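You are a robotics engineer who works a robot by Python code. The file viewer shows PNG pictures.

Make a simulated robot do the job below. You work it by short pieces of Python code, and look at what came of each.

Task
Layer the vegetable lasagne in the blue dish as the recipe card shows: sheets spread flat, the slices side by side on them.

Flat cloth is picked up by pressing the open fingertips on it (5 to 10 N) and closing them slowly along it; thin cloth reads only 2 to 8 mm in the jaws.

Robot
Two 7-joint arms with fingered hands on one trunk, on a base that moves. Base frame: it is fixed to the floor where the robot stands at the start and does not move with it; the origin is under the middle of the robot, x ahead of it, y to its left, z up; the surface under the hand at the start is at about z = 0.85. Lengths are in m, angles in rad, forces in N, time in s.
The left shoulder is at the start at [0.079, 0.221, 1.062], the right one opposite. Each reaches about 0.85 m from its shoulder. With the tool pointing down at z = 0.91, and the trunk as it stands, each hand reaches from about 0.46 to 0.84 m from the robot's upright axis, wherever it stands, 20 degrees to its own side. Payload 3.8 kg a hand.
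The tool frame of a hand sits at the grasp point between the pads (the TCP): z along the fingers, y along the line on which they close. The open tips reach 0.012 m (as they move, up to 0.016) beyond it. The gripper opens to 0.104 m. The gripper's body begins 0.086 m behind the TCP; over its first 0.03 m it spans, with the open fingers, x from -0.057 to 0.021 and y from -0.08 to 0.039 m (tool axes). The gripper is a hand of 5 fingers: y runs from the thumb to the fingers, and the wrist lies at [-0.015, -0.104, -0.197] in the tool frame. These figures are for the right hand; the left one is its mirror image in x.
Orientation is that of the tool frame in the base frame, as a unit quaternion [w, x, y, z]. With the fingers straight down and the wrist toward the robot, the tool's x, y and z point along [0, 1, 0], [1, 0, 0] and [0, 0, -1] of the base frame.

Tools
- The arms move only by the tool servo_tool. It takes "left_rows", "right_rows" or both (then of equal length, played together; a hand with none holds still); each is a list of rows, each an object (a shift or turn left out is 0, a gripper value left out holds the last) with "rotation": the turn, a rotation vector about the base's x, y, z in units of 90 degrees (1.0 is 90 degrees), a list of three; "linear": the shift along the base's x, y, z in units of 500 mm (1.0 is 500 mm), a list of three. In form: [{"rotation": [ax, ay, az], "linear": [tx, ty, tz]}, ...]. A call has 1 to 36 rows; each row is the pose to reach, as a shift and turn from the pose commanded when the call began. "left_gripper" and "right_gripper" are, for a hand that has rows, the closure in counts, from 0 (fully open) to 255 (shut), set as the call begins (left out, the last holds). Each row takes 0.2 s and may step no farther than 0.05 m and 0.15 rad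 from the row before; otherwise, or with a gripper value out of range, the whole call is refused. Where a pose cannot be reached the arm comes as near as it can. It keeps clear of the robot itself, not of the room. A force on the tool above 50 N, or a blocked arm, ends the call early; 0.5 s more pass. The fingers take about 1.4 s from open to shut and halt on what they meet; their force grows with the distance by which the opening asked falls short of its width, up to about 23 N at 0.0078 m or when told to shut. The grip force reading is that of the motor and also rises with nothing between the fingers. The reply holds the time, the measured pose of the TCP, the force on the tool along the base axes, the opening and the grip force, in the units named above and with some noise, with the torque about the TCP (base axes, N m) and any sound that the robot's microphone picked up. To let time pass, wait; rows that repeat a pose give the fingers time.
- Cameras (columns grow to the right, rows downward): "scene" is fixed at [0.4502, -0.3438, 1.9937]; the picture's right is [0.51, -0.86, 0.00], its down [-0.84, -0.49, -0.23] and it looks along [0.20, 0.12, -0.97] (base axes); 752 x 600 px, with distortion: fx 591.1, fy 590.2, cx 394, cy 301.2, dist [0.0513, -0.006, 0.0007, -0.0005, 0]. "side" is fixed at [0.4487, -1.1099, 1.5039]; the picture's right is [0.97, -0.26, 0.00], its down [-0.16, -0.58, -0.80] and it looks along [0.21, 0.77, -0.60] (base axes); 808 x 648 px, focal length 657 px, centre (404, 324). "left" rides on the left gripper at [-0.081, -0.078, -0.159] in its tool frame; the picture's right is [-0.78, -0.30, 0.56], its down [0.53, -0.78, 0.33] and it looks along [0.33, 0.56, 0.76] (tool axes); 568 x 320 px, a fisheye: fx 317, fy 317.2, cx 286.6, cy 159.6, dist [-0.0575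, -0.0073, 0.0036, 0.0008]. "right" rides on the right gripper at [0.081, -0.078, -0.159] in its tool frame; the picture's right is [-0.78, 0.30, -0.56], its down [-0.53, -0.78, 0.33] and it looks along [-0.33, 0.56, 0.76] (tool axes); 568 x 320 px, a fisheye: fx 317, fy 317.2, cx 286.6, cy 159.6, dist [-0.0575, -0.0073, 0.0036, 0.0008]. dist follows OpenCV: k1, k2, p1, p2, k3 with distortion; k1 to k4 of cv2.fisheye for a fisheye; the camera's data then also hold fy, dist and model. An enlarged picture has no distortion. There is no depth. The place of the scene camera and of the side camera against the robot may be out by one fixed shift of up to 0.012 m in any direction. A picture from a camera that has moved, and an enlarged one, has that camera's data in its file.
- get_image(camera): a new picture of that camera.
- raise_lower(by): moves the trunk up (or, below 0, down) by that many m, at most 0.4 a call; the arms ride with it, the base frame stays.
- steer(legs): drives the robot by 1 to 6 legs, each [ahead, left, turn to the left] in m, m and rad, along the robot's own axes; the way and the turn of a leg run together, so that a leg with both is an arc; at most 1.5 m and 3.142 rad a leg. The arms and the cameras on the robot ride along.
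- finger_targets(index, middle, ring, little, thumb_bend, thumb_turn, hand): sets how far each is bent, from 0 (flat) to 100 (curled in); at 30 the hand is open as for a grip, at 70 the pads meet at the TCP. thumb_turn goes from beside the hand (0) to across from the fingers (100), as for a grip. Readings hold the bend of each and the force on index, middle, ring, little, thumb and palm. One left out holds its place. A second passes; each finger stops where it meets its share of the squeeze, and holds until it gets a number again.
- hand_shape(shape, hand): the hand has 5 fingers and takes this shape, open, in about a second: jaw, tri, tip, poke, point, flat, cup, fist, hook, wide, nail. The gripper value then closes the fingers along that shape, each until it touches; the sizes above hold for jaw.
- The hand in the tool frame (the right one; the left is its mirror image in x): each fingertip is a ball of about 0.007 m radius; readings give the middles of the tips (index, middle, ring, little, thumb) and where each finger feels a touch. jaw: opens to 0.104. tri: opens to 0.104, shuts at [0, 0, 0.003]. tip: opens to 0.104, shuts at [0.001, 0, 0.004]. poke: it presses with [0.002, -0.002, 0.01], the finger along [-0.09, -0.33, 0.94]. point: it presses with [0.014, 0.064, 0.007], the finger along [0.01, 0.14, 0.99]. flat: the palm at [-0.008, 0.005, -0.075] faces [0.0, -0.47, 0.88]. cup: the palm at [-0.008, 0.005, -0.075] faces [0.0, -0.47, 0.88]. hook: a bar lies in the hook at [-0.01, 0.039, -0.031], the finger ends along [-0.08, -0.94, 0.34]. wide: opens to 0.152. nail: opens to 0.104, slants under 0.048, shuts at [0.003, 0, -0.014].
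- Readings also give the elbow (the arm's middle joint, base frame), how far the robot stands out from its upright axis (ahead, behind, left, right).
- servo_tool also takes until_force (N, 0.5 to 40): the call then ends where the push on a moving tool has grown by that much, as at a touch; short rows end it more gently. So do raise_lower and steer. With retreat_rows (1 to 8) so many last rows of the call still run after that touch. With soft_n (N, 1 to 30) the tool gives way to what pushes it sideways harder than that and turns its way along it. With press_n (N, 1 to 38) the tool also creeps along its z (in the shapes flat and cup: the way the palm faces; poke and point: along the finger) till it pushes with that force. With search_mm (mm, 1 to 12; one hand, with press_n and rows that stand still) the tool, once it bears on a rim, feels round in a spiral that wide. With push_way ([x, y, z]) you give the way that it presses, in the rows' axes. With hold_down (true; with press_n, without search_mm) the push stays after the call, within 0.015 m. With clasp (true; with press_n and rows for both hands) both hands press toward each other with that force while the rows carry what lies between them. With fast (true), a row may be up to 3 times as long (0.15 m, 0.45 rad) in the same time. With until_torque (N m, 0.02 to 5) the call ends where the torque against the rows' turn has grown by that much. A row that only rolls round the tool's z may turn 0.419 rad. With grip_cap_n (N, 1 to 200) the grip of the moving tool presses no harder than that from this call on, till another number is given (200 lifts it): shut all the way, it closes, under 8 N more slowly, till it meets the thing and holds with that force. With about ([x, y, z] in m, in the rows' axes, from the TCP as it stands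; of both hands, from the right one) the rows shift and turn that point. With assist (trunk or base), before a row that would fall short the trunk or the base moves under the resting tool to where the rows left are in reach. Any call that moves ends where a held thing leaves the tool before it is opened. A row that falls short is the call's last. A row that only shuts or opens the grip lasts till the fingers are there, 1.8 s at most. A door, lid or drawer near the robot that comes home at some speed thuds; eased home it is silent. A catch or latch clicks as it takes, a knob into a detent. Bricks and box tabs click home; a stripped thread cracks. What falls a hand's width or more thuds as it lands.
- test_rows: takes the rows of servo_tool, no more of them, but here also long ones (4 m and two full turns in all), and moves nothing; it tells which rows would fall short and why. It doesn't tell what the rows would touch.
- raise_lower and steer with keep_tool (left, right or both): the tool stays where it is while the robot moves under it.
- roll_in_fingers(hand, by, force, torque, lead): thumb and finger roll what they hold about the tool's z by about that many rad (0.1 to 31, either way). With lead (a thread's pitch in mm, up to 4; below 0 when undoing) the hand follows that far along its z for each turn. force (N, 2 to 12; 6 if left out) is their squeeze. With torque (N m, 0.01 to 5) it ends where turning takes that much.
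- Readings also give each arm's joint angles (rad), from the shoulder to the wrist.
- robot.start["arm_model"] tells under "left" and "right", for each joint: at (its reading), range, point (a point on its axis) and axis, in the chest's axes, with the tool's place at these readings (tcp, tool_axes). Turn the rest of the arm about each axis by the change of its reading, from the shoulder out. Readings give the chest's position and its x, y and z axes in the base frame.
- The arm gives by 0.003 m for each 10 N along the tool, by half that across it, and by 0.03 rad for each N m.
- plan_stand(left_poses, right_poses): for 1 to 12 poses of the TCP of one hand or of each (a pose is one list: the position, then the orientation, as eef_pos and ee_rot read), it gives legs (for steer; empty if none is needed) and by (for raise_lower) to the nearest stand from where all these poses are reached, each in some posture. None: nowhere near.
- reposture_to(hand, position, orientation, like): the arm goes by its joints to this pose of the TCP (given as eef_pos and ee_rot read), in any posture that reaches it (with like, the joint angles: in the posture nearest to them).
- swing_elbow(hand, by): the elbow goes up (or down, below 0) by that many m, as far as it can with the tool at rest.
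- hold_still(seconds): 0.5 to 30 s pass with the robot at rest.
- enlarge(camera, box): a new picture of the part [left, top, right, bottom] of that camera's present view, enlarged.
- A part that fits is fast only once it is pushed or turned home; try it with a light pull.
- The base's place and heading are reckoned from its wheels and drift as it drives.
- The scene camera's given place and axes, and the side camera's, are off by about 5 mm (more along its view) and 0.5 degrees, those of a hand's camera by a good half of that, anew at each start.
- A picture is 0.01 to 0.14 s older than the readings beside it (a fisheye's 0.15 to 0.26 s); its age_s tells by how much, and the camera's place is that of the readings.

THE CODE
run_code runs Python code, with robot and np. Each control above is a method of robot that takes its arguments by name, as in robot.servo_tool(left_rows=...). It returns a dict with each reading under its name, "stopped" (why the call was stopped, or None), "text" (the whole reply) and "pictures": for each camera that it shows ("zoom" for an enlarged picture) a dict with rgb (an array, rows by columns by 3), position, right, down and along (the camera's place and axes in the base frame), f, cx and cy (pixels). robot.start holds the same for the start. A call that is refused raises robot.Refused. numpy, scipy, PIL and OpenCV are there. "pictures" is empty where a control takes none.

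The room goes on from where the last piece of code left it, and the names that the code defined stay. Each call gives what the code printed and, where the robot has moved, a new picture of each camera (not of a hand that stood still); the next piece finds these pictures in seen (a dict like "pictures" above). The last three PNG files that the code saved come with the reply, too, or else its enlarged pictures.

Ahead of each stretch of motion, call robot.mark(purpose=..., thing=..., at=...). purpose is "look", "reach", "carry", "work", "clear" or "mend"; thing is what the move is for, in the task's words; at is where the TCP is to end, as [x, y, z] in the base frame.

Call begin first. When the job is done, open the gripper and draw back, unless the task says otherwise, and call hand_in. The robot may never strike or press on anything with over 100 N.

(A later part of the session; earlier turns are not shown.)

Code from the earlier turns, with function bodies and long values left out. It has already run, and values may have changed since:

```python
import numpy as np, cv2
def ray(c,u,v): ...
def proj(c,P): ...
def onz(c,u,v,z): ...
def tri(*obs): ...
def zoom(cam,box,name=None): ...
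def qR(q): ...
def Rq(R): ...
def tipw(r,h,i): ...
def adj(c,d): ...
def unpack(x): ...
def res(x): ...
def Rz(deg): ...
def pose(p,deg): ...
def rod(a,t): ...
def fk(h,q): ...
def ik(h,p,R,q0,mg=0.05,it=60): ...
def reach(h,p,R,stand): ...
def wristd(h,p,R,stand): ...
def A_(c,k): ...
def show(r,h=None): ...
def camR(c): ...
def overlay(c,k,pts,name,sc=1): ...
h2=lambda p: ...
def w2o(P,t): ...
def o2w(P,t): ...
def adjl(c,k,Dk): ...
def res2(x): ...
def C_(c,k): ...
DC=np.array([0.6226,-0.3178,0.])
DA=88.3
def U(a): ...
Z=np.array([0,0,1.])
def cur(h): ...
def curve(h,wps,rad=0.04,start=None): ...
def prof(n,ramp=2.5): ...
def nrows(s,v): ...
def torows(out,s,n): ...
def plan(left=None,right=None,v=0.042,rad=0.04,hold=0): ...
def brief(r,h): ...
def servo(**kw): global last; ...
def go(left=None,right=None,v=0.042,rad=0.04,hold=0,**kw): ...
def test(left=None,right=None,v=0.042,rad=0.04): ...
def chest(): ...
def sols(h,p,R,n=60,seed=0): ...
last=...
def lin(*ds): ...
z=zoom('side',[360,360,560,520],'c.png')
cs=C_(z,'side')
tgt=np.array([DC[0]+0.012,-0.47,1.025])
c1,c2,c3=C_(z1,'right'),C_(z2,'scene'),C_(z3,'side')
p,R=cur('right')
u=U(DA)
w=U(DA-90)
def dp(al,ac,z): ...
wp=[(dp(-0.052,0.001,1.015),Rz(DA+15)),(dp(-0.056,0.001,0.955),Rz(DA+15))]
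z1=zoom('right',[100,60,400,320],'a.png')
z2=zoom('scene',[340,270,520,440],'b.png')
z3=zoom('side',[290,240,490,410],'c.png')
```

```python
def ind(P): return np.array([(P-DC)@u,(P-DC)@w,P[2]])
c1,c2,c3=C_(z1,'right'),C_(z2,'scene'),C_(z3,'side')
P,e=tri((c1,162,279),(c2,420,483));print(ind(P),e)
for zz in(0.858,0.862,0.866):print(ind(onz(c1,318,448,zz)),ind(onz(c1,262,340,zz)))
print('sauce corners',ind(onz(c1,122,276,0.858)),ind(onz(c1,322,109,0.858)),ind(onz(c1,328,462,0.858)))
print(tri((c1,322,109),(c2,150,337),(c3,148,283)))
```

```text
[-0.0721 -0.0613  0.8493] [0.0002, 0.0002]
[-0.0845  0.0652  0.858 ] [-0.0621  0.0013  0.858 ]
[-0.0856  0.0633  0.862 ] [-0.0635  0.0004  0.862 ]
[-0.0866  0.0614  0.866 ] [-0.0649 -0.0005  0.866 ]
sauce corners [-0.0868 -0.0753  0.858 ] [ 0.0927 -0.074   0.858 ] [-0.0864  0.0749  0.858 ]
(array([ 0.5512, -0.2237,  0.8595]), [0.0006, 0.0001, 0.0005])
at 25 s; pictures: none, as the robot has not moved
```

```python
wp=[(dp(-0.063,0.0,0.945),Rz(DA+17)),(dp(-0.040,0.0,0.920),Rz(DA+13)),(dp(-0.012,0,0.892),Rz(DA+7)),(dp(0.003,0,0.877),Rz(DA+3))]
r=go(right=wp,v=0.011,rad=0.012)
z1=zoom('right',[100,60,400,320],'a.png');z2=zoom('scene',[340,270,520,440],'b.png');z3=zoom('side',[290,240,490,410],'c.png')
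```

```text
right t 28.8 stop None pos [ 0.6209 -0.3185  0.8772] rpy [-0.2 -0.1 91.1] F [0.5, 0.2, 0.1] w 0.003 gf 20.2 ff [0.0, 0.0, 0.0, 0.0, 0.1, 0.0] elbow [0.5218, -0.7304, 1.0514]
at 29 s; pictures: scene, right, side, a.png, b.png, c.png
```

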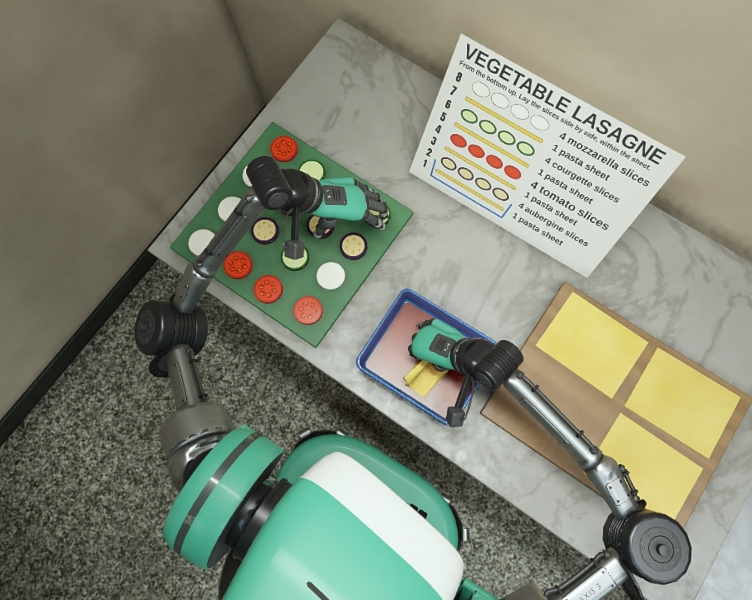

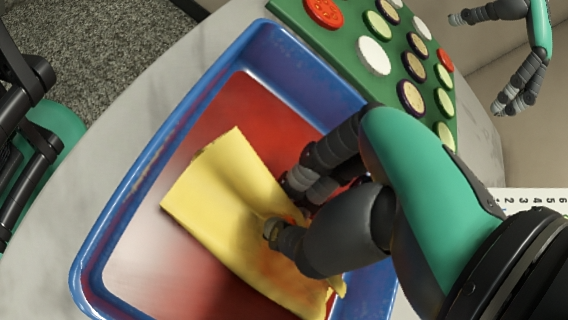

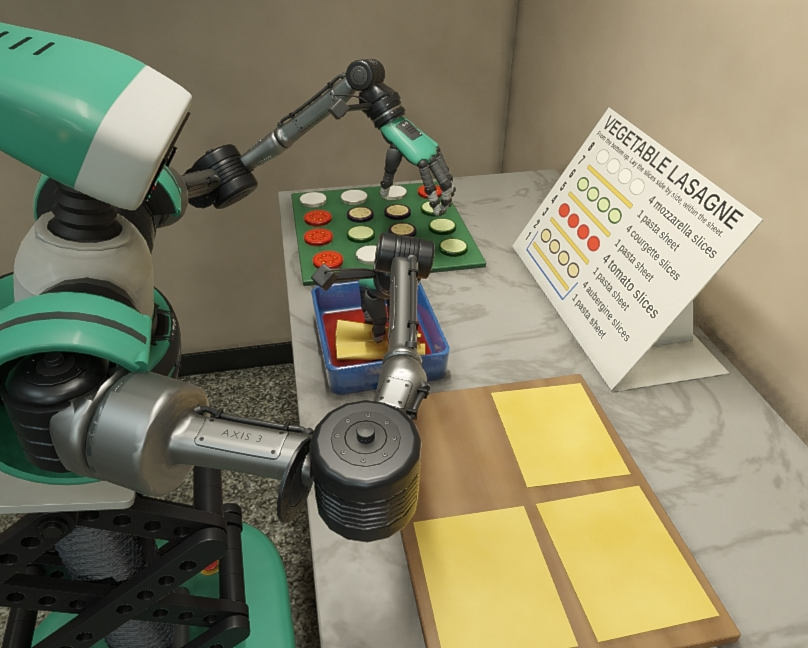

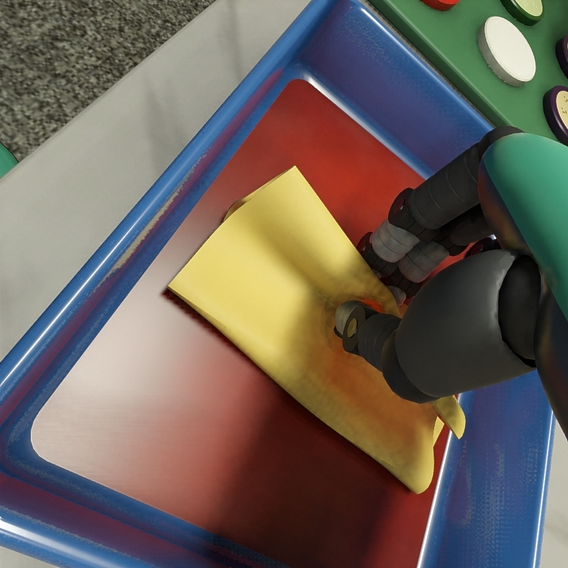

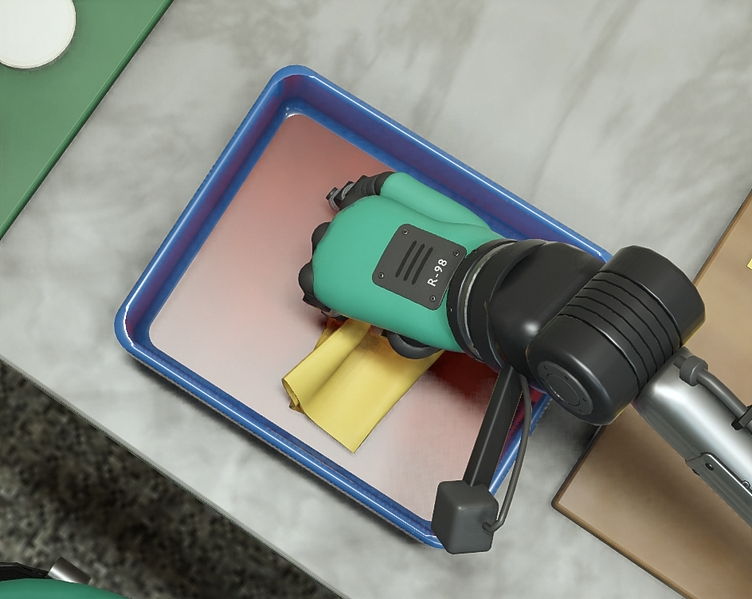

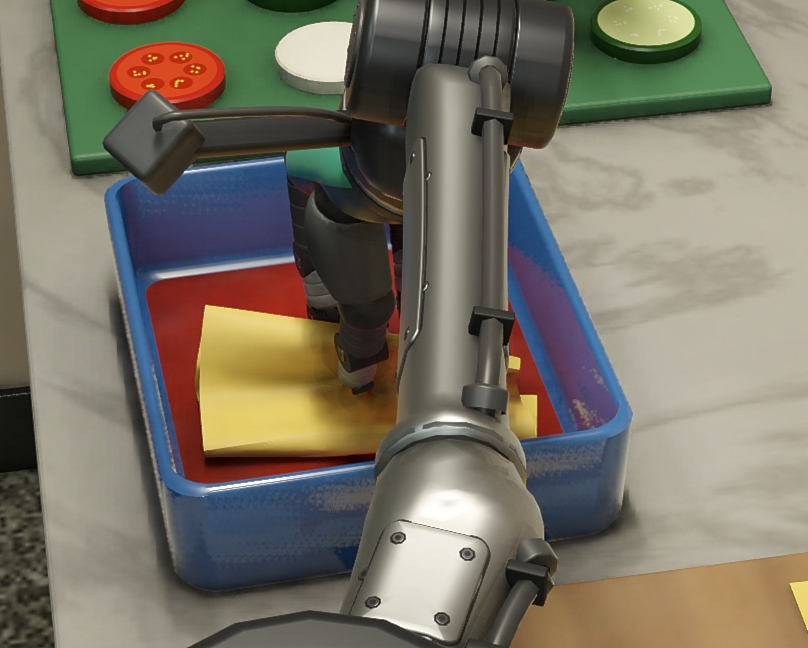

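```python
robot.mark(purpose='mend',thing='the first pasta sheet, whose end tucked under',at=[float(x) for x in dp(-0.115,0,0.972)])
wp=[(dp(-0.025,0.0,0.96),Rz(DA+8)),(dp(-0.05,0.0,1.018),Rz(DA+12)),(dp(-0.118,0,1.015),Rz(DA+12)),(dp(-0.118,0,0.972),Rz(DA+12))]
r=go(right=wp,v=0.025,rad=0.025)
z1=zoom('right',[100,60,400,320],'a.png');z2=zoom('scene',[370,290,550,460],'b.png');z3=zoom('side',[290,260,490,430],'c.png')
```

```text
right t 31.8 stop None pos [ 0.6201 -0.4317  0.9721] rpy [ -0.2  -0.1 100.3] F [1.3, 0.2, -0.3] w 0.003 gf 20.4 ff [0.0, 0.1, 0.0, 0.0, 0.0, 0.0] elbow [0.4762, -0.7933, 1.076]
at 32 s; pictures: scene, right, side, a.png, b.png, c.png
```

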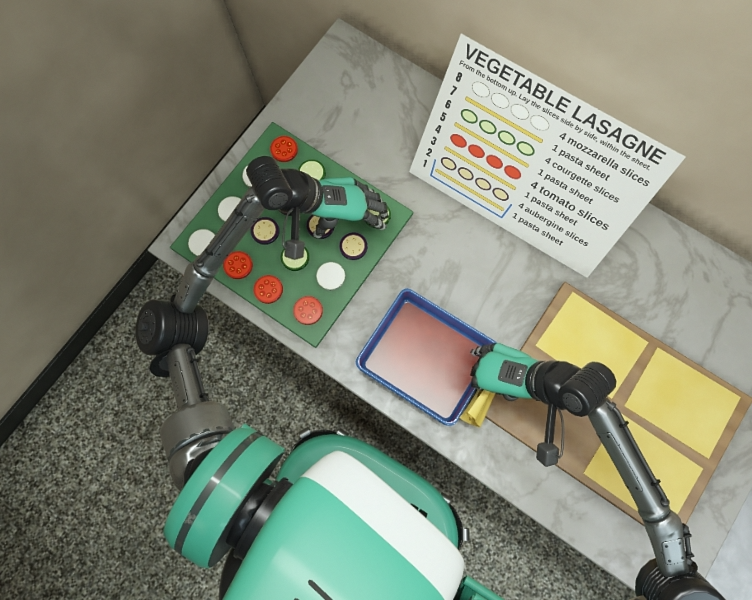

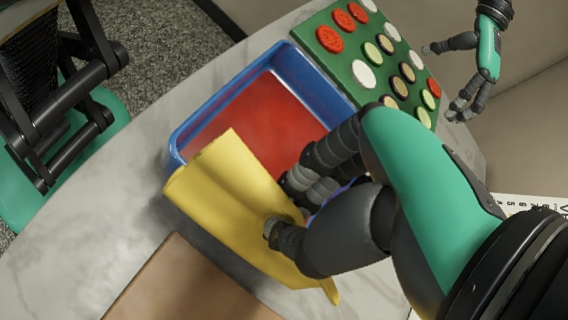

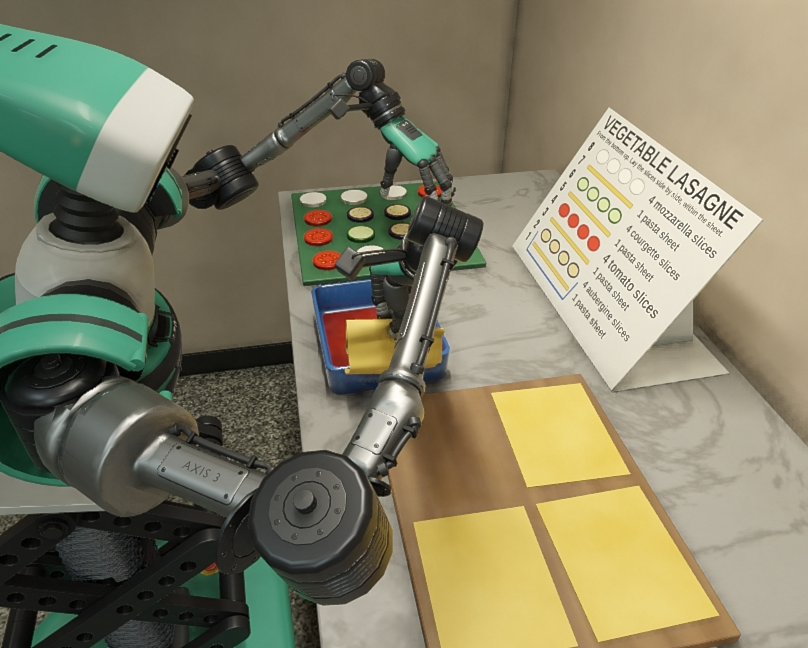

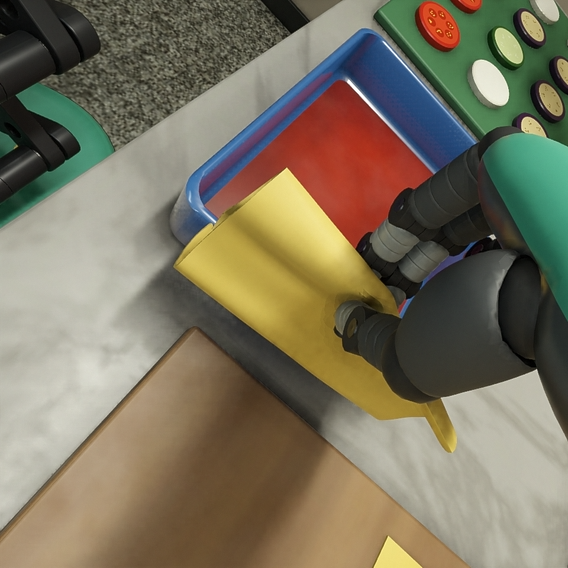

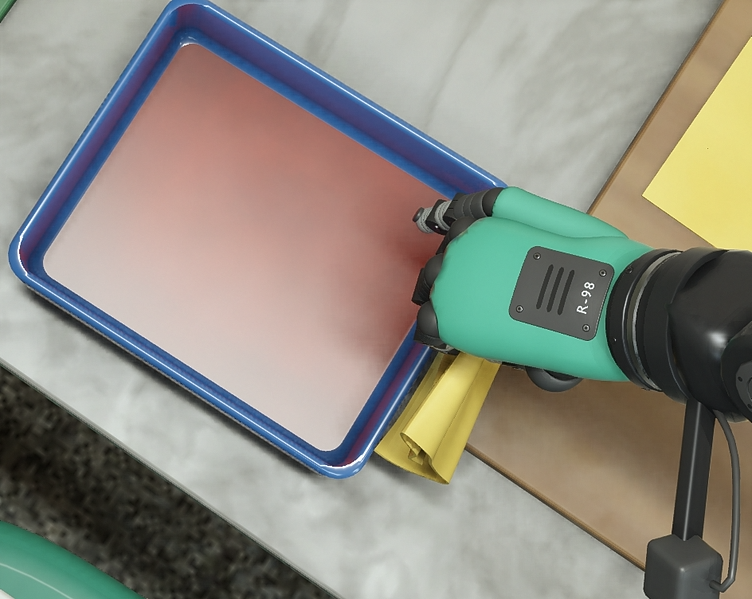

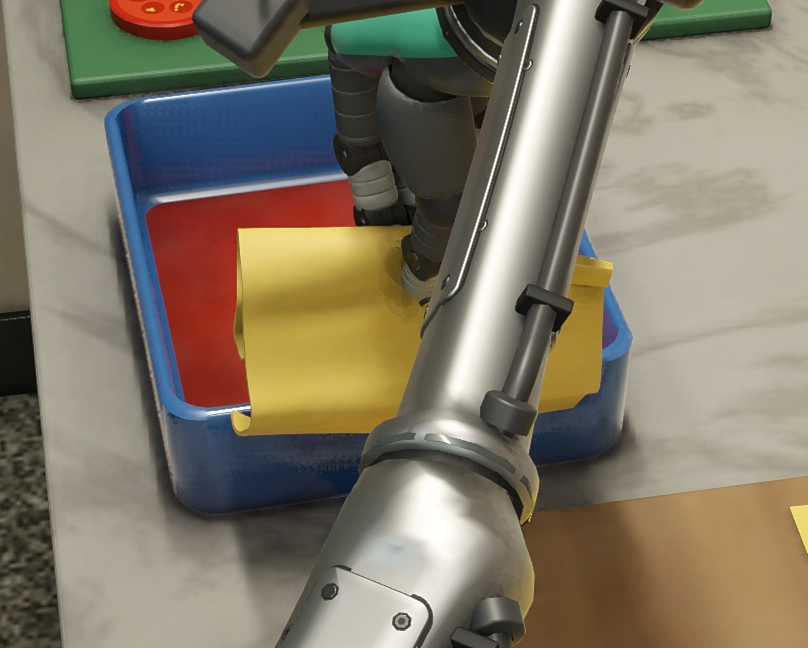

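```python
c1,c2,c3=C_(z1,'right'),C_(z2,'scene'),C_(z3,'side')
for nm,ob in dict(fold=[(c1,174,265),(c2,447,484),(c3,243,435)],corner=[(c2,377,453),(c3,233,414)],top=[(c1,288,169),(c2,402,436),(c3,238,229)],far=[(c1,381,419),(c3,598,392)]).items():
    P,e=tri(*ob);print(nm,ind(P),e)
print(ind(cur('right')[0]))
za=zoom('side',[325,320,455,400],'a.png');zb=zoom('scene',[440,380,520,440],'b.png');zc=zoom('right',[150,120,260,230],'c.png')
```

```text
fold [-0.1417 -0.0647  0.9282] [0.0017, 0.0017, 0.0021]
corner [-0.1073 -0.0664  0.9074] [0.0007, 0.0007]
top [-0.1071 -0.0602  0.9897] [0.0012, 0.0017, 0.0005]
far [-0.1262  0.067   0.9102] [0.0019, 0.0019]
[-0.1139  0.0009  0.9721]
at 32 s; pictures: a.png, b.png, c.png
```

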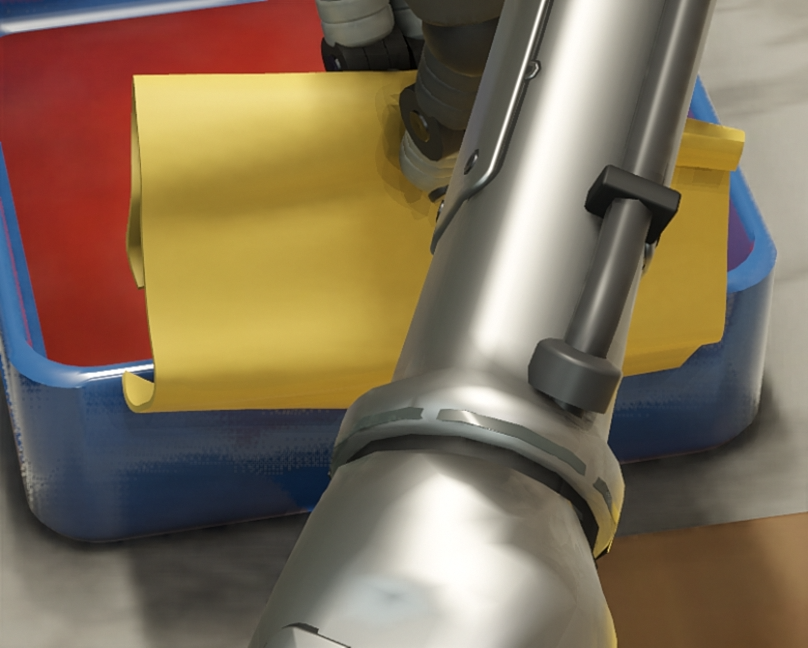

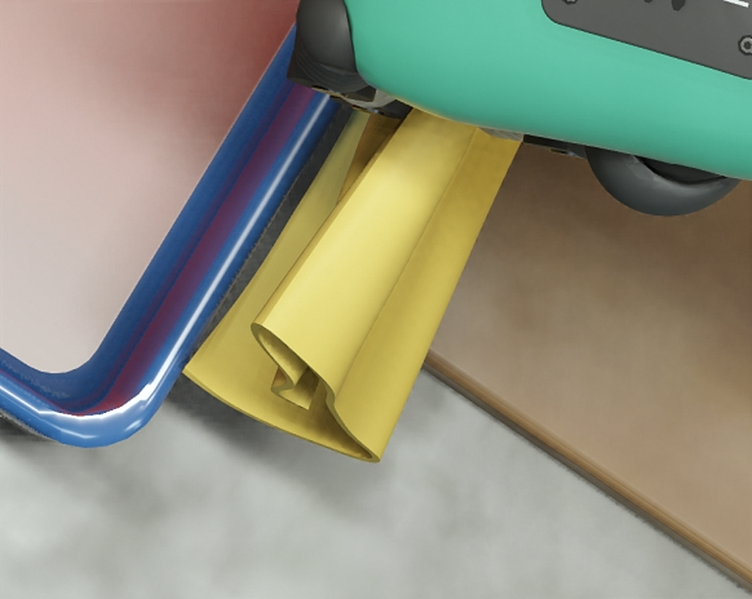

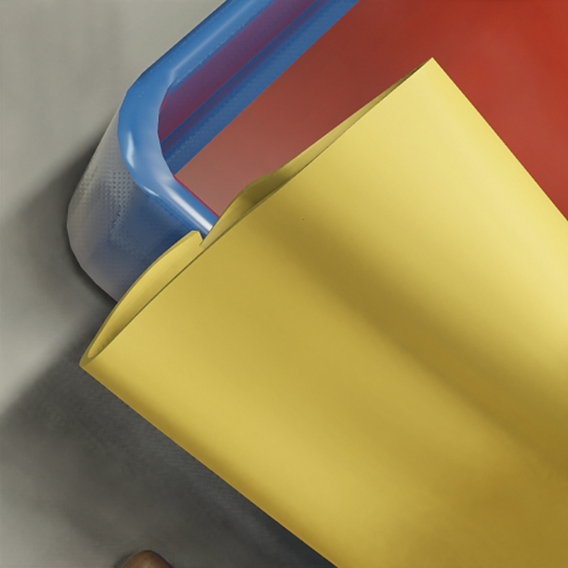

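```python
robot.mark(purpose='mend',thing='the first pasta sheet, whose corner is propped on the rim',at=[float(x) for x in dp(-0.138,0,0.985)])
r=go(right=[(dp(-0.138,0,0.985),Rz(DA+12))],v=0.015,hold=2)
z1=zoom('right',[100,60,400,320],'a.png');z2=zoom('scene',[420,340,540,450],'b.png');z3=zoom('side',[310,280,490,430],'c.png')
```

```text
right t 33.3 stop None pos [ 0.6185 -0.4578  0.9856] rpy [  0.2   0.1 100.7] F [0.3, 0.1, 0.4] w 0.003 gf 19.9 ff [0.0, 0.1, 0.0, 0.0, 0.0, 0.0] elbow [0.4642, -0.8079, 1.0776]
at 34 s; pictures: scene, right, side, a.png, b.png, c.png
```

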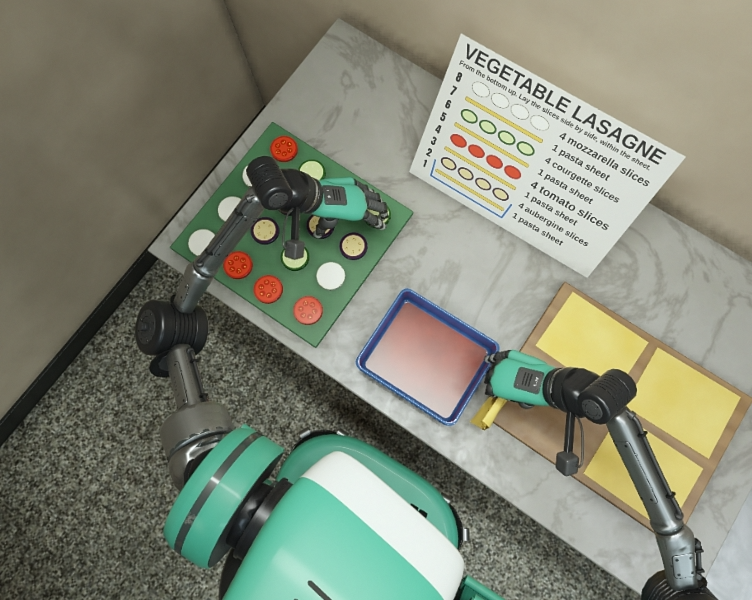

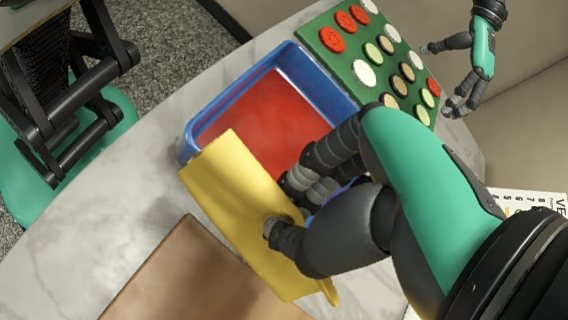

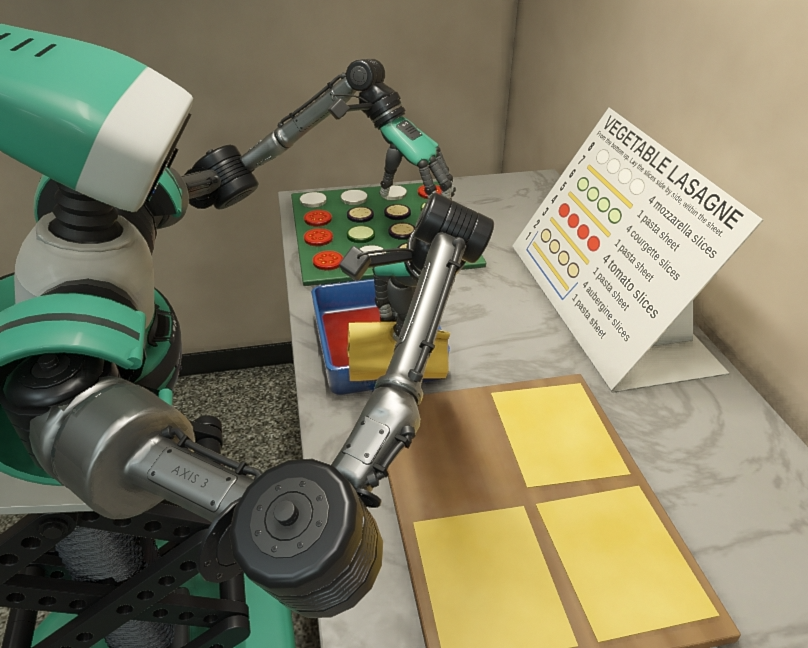

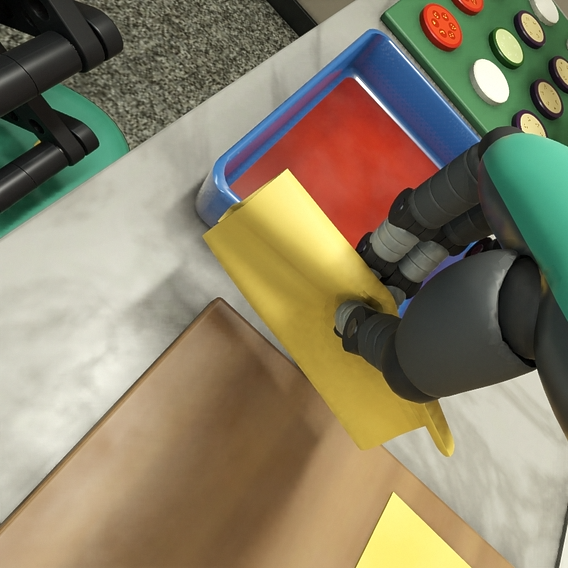

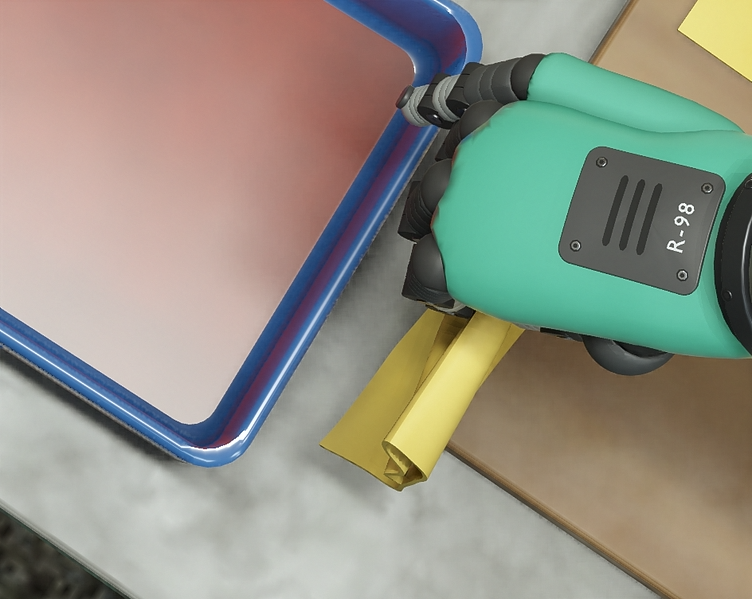

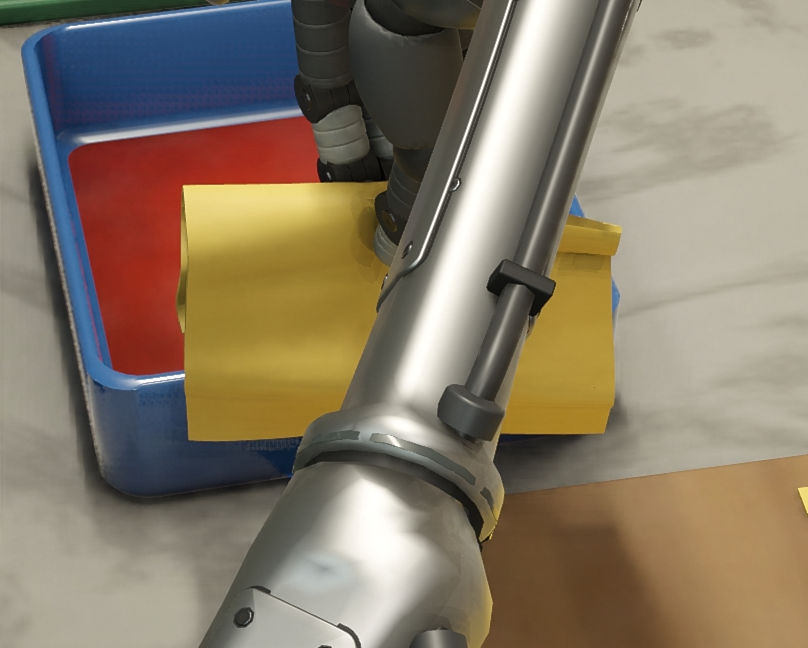

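```python
c1,c2,c3=C_(z1,'right'),C_(z2,'scene'),C_(z3,'side')
for nm,ob in dict(corner=[(c2,320,445),(c3,188,439)],fold=[(c1,203,236),(c2,400,489),(c3,186,400)],far=[(c1,362,451),(c3,605,432)]).items():
    P,e=tri(*ob);print(nm,ind(P),e)
print(ind(cur('right')[0]))
print('board edge',ind(onz(c2,449,443,0.866)))
```

```text
corner [-0.1251 -0.0622  0.8984] [0.0001, 0.0001]
fold [-0.1486 -0.0644  0.9376] [0.003, 0.0016, 0.0019]
far [-0.1697  0.0645  0.9191] [0.0045, 0.0045]
[-0.1401  0.0001  0.9856]
board edge [-0.1647 -0.0348  0.866 ]
at 34 s; pictures: none, as the robot has not moved
```

```python
robot.mark(purpose='carry',thing='the first pasta sheet',at=[float(x) for x in dp(0.004,0,0.875)])
wp=[(dp(-0.130,0,0.960),Rz(DA+13)),(dp(-0.095,0,0.943),Rz(DA+11)),(dp(-0.055,0,0.922),Rz(DA+8)),(dp(-0.022,0,0.900),Rz(DA+5)),(dp(0.002,0,0.880),Rz(DA+3))]
r=go(right=wp,v=0.014,rad=0.015)
z1=zoom('right',[70,50,400,320],'a.png');z2=zoom('scene',[340,270,520,440],'b.png');z3=zoom('side',[290,240,490,410],'c.png')
```

```text
right t 38.2 stop None pos [ 0.6222 -0.315   0.8786] rpy [-0.2  0.3 90.9] F [-0.5, 0.0, -0.7] w 0.003 gf 19.8 ff [0.0, 0.0, 0.0, 0.0, 0.0, 0.0] elbow [0.524, -0.7291, 1.0525]
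at 38 s; pictures: scene, right, side, a.png, b.png, c.png
```

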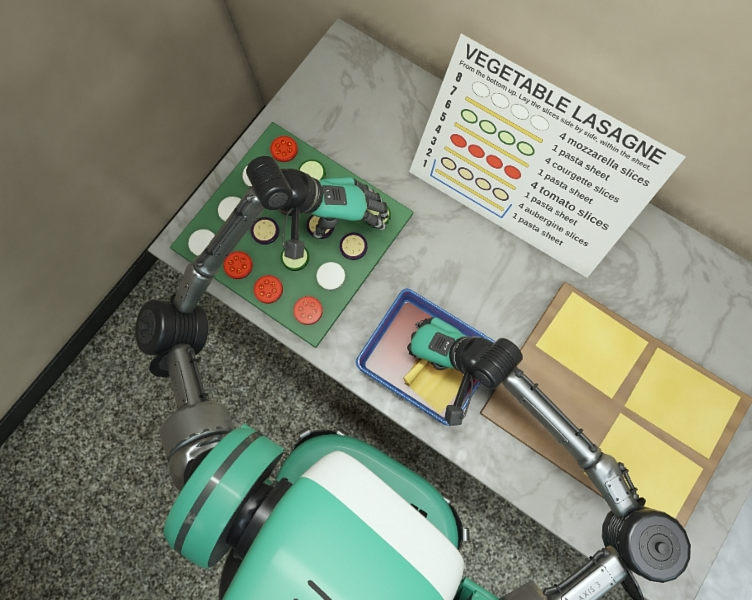

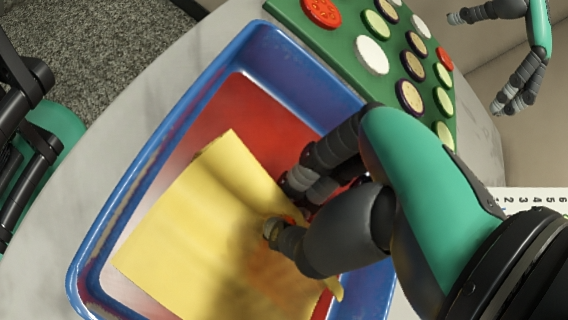

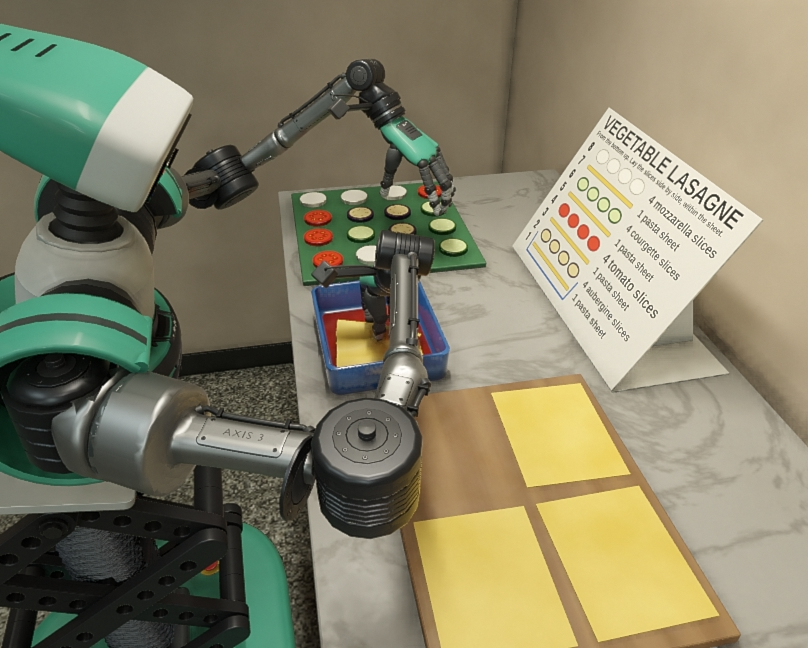

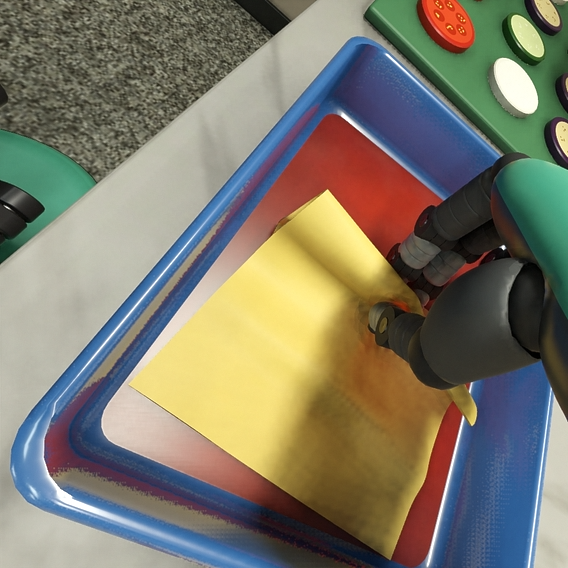

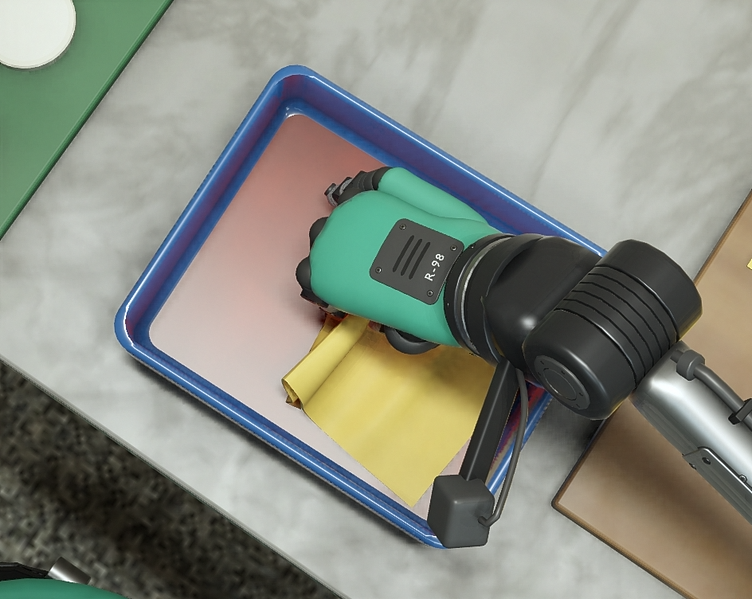

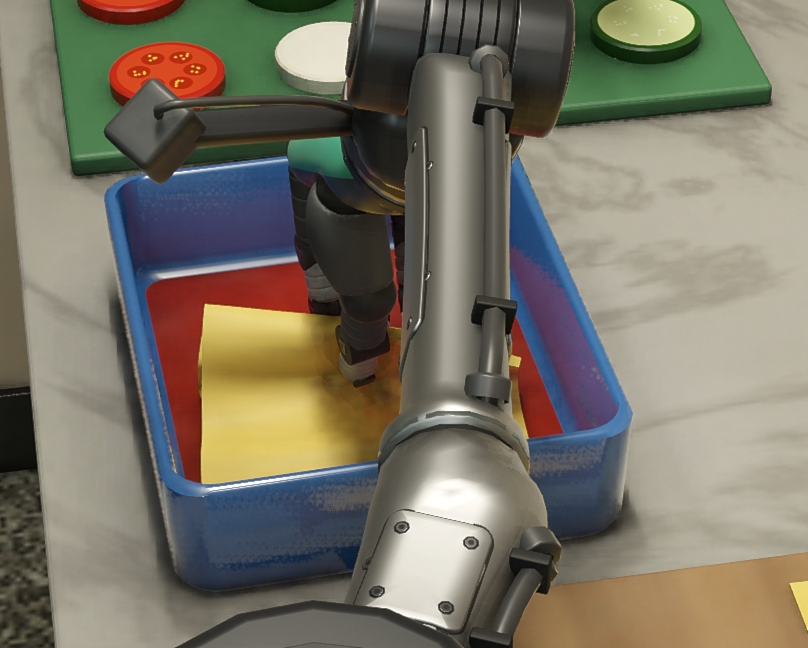

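```python
c1,c2,c3=C_(z1,'right'),C_(z2,'scene'),C_(z3,'side')
print(ind(onz(c1,128,384,0.86)),ind(onz(c2,417,507,0.86)),ind(onz(c1,391,559,0.86)),ind(cur('right')[0]))
za=zoom('side',[320,305,400,370],'a.png');zb=zoom('scene',[385,350,450,405],'b.png');zc=zoom('right',[170,110,350,310],'c.png')
```

```text
[-0.0739 -0.0767  0.86  ] [-0.077  -0.0741  0.86  ] [-0.091   0.0538  0.86  ] [ 0.0028 -0.0005  0.8786]
at 38 s; pictures: a.png, b.png, c.png
```

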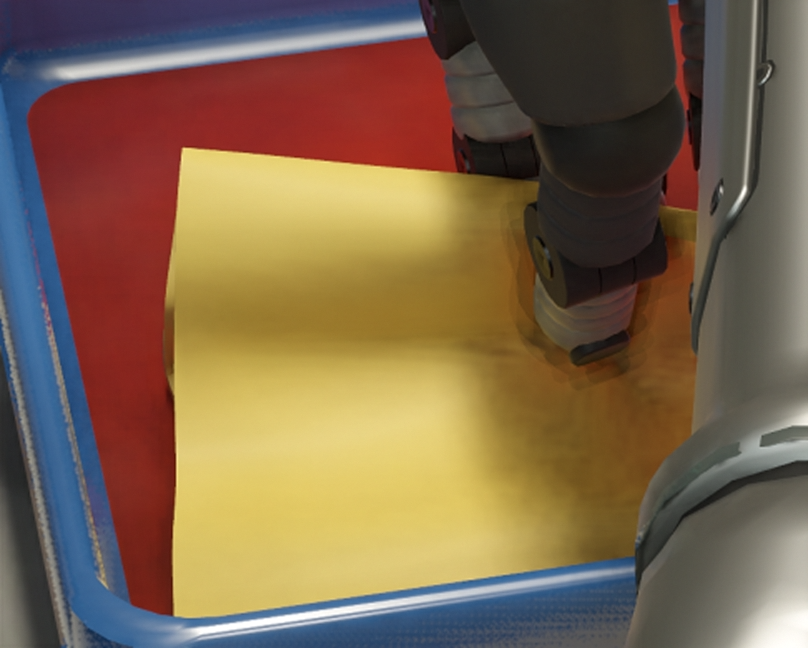

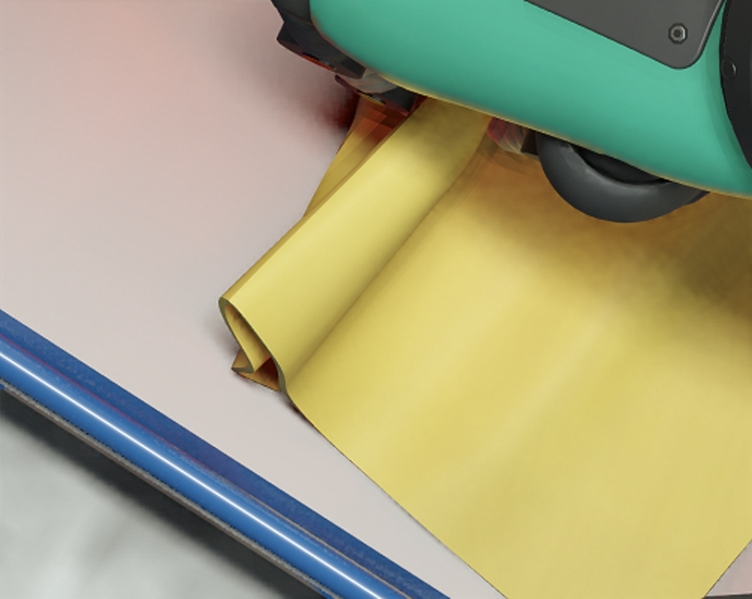

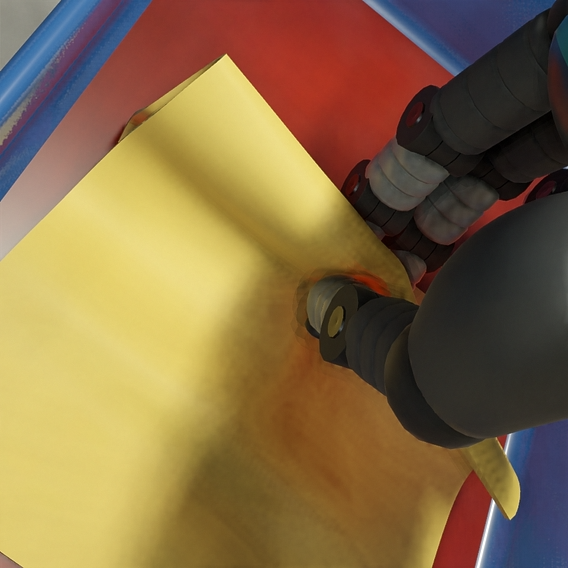

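```python
p,R=cur('right')
rows=[]
for i in range(1,7):
    f=min(1,i/2)
    rows.append({'linear':[float(x) for x in (Z*(-0.0025*i)+u*0.002*f+w*0.001*f)/0.5],'rotation':[0,0,7*f/90]})
r=servo(right_rows=rows,until_force=2);print(r['right_fingertips'])
z1=zoom('right',[70,50,400,320],'a.png');c1=C_(z1,'right')
```

```text
right t 39.9 stop stopped in row 6 (right hand): the force on the tool changed by as much as was asked; the commanded pose now lies on the row's line, as far along as the tool got pos [ 0.6235 -0.3132  0.8686] rpy [-0.3  0.1 97.8] F [-0.4, -0.5, 2.3] w 0.003 gf 20.1 ff [0.1, 0.1, 0.1, 0.0, 0.0, 0.0] elbow [0.5276, -0.7217, 1.0425]
[[0.0051, 0.005, 0.0025], [-0.0104, -0.0001, 0.004], [-0.0276, -0.0018, 0.0003], [-0.0436, 0.0399, -0.012], [0.0006, -0.01, 0.0014]]
at 40 s; pictures: scene, right, side, a.png
```

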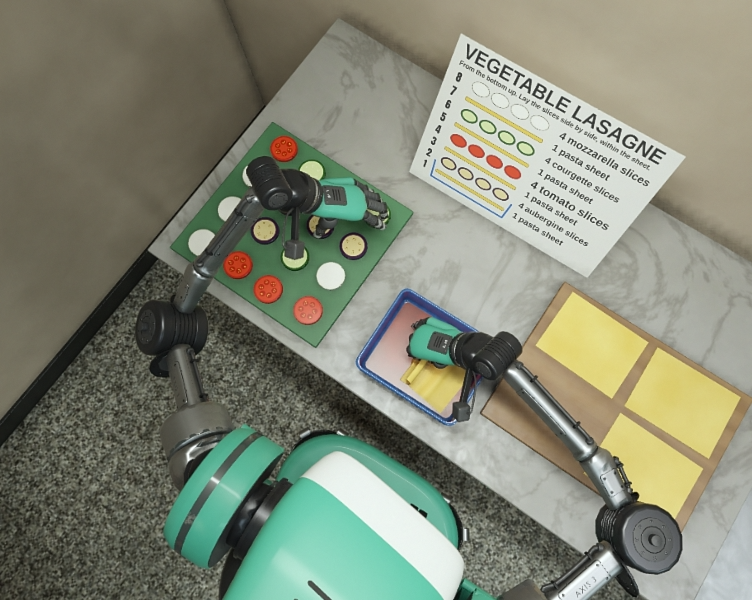

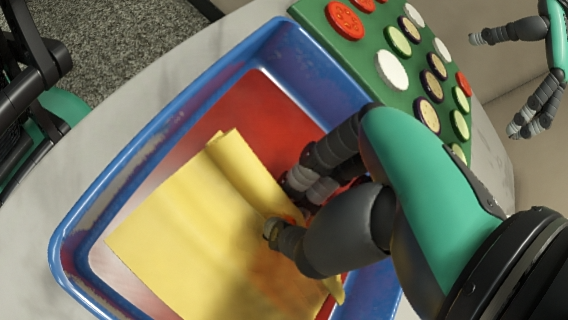

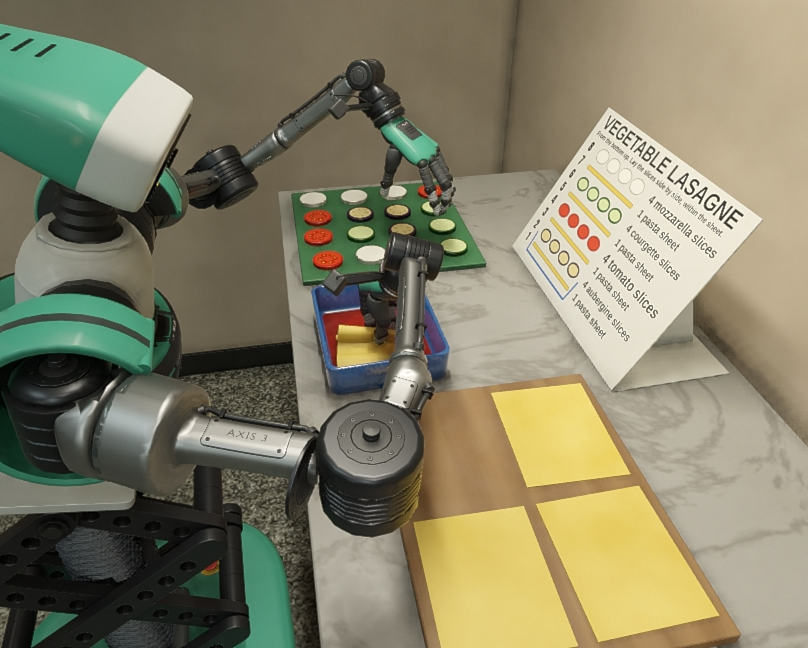

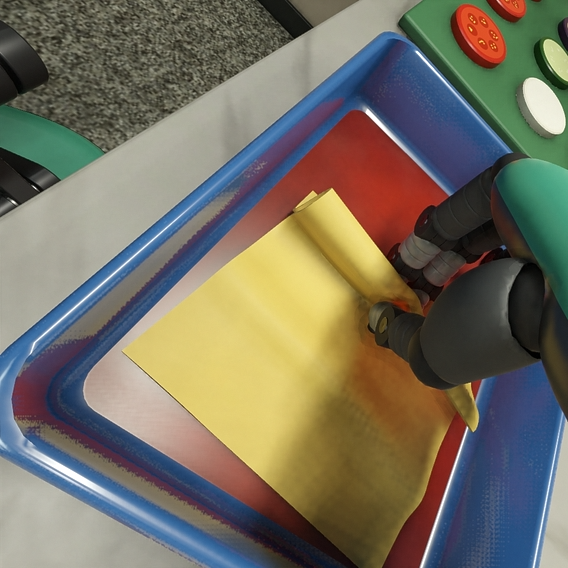

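```python
def slide_open(h,dist,ydir,dyaw,grip,dz=0.0,fr=(0.15,0.4,0.7,0.92,1,1)):
    rows=[{'linear':[float(x) for x in (ydir*dist*f+Z*dz*f)/0.5],'rotation':[0,0,dyaw*f/90]} for f in fr]
    return servo(**{h+'_rows':rows,h+'_gripper':grip})
robot.mark(purpose='work',thing='spreading the first pasta sheet flat',at=[float(x) for x in dp(0.034,0,0.8686)])
r=slide_open('right',0.029,U(DA+4),-5,106);print(r['right_fingertips'])
z1=zoom('right',[70,50,400,320],'a.png');z2=zoom('scene',[340,270,520,440],'b.png');z3=zoom('side',[290,240,490,410],'c.png')
```

```text
right t 41.5 stop None pos [ 0.6228 -0.2856  0.8683] rpy [ 0.   0.1 93.2] F [-0.2, 0.3, 1.2] w 0.0618 gf 0.0 ff [0.0, 0.0, 0.0, 0.0, 0.1, 0.0] elbow [0.5365, -0.699, 1.0452]
[[0.0058, 0.0363, 0.0037], [-0.011, 0.039, 0.0037], [-0.0275, 0.0387, 0.0003], [-0.0424, 0.0372, -0.0109], [0.001, -0.0379, 0.0033]]
at 41 s; pictures: scene, right, side, a.png, b.png, c.png
```

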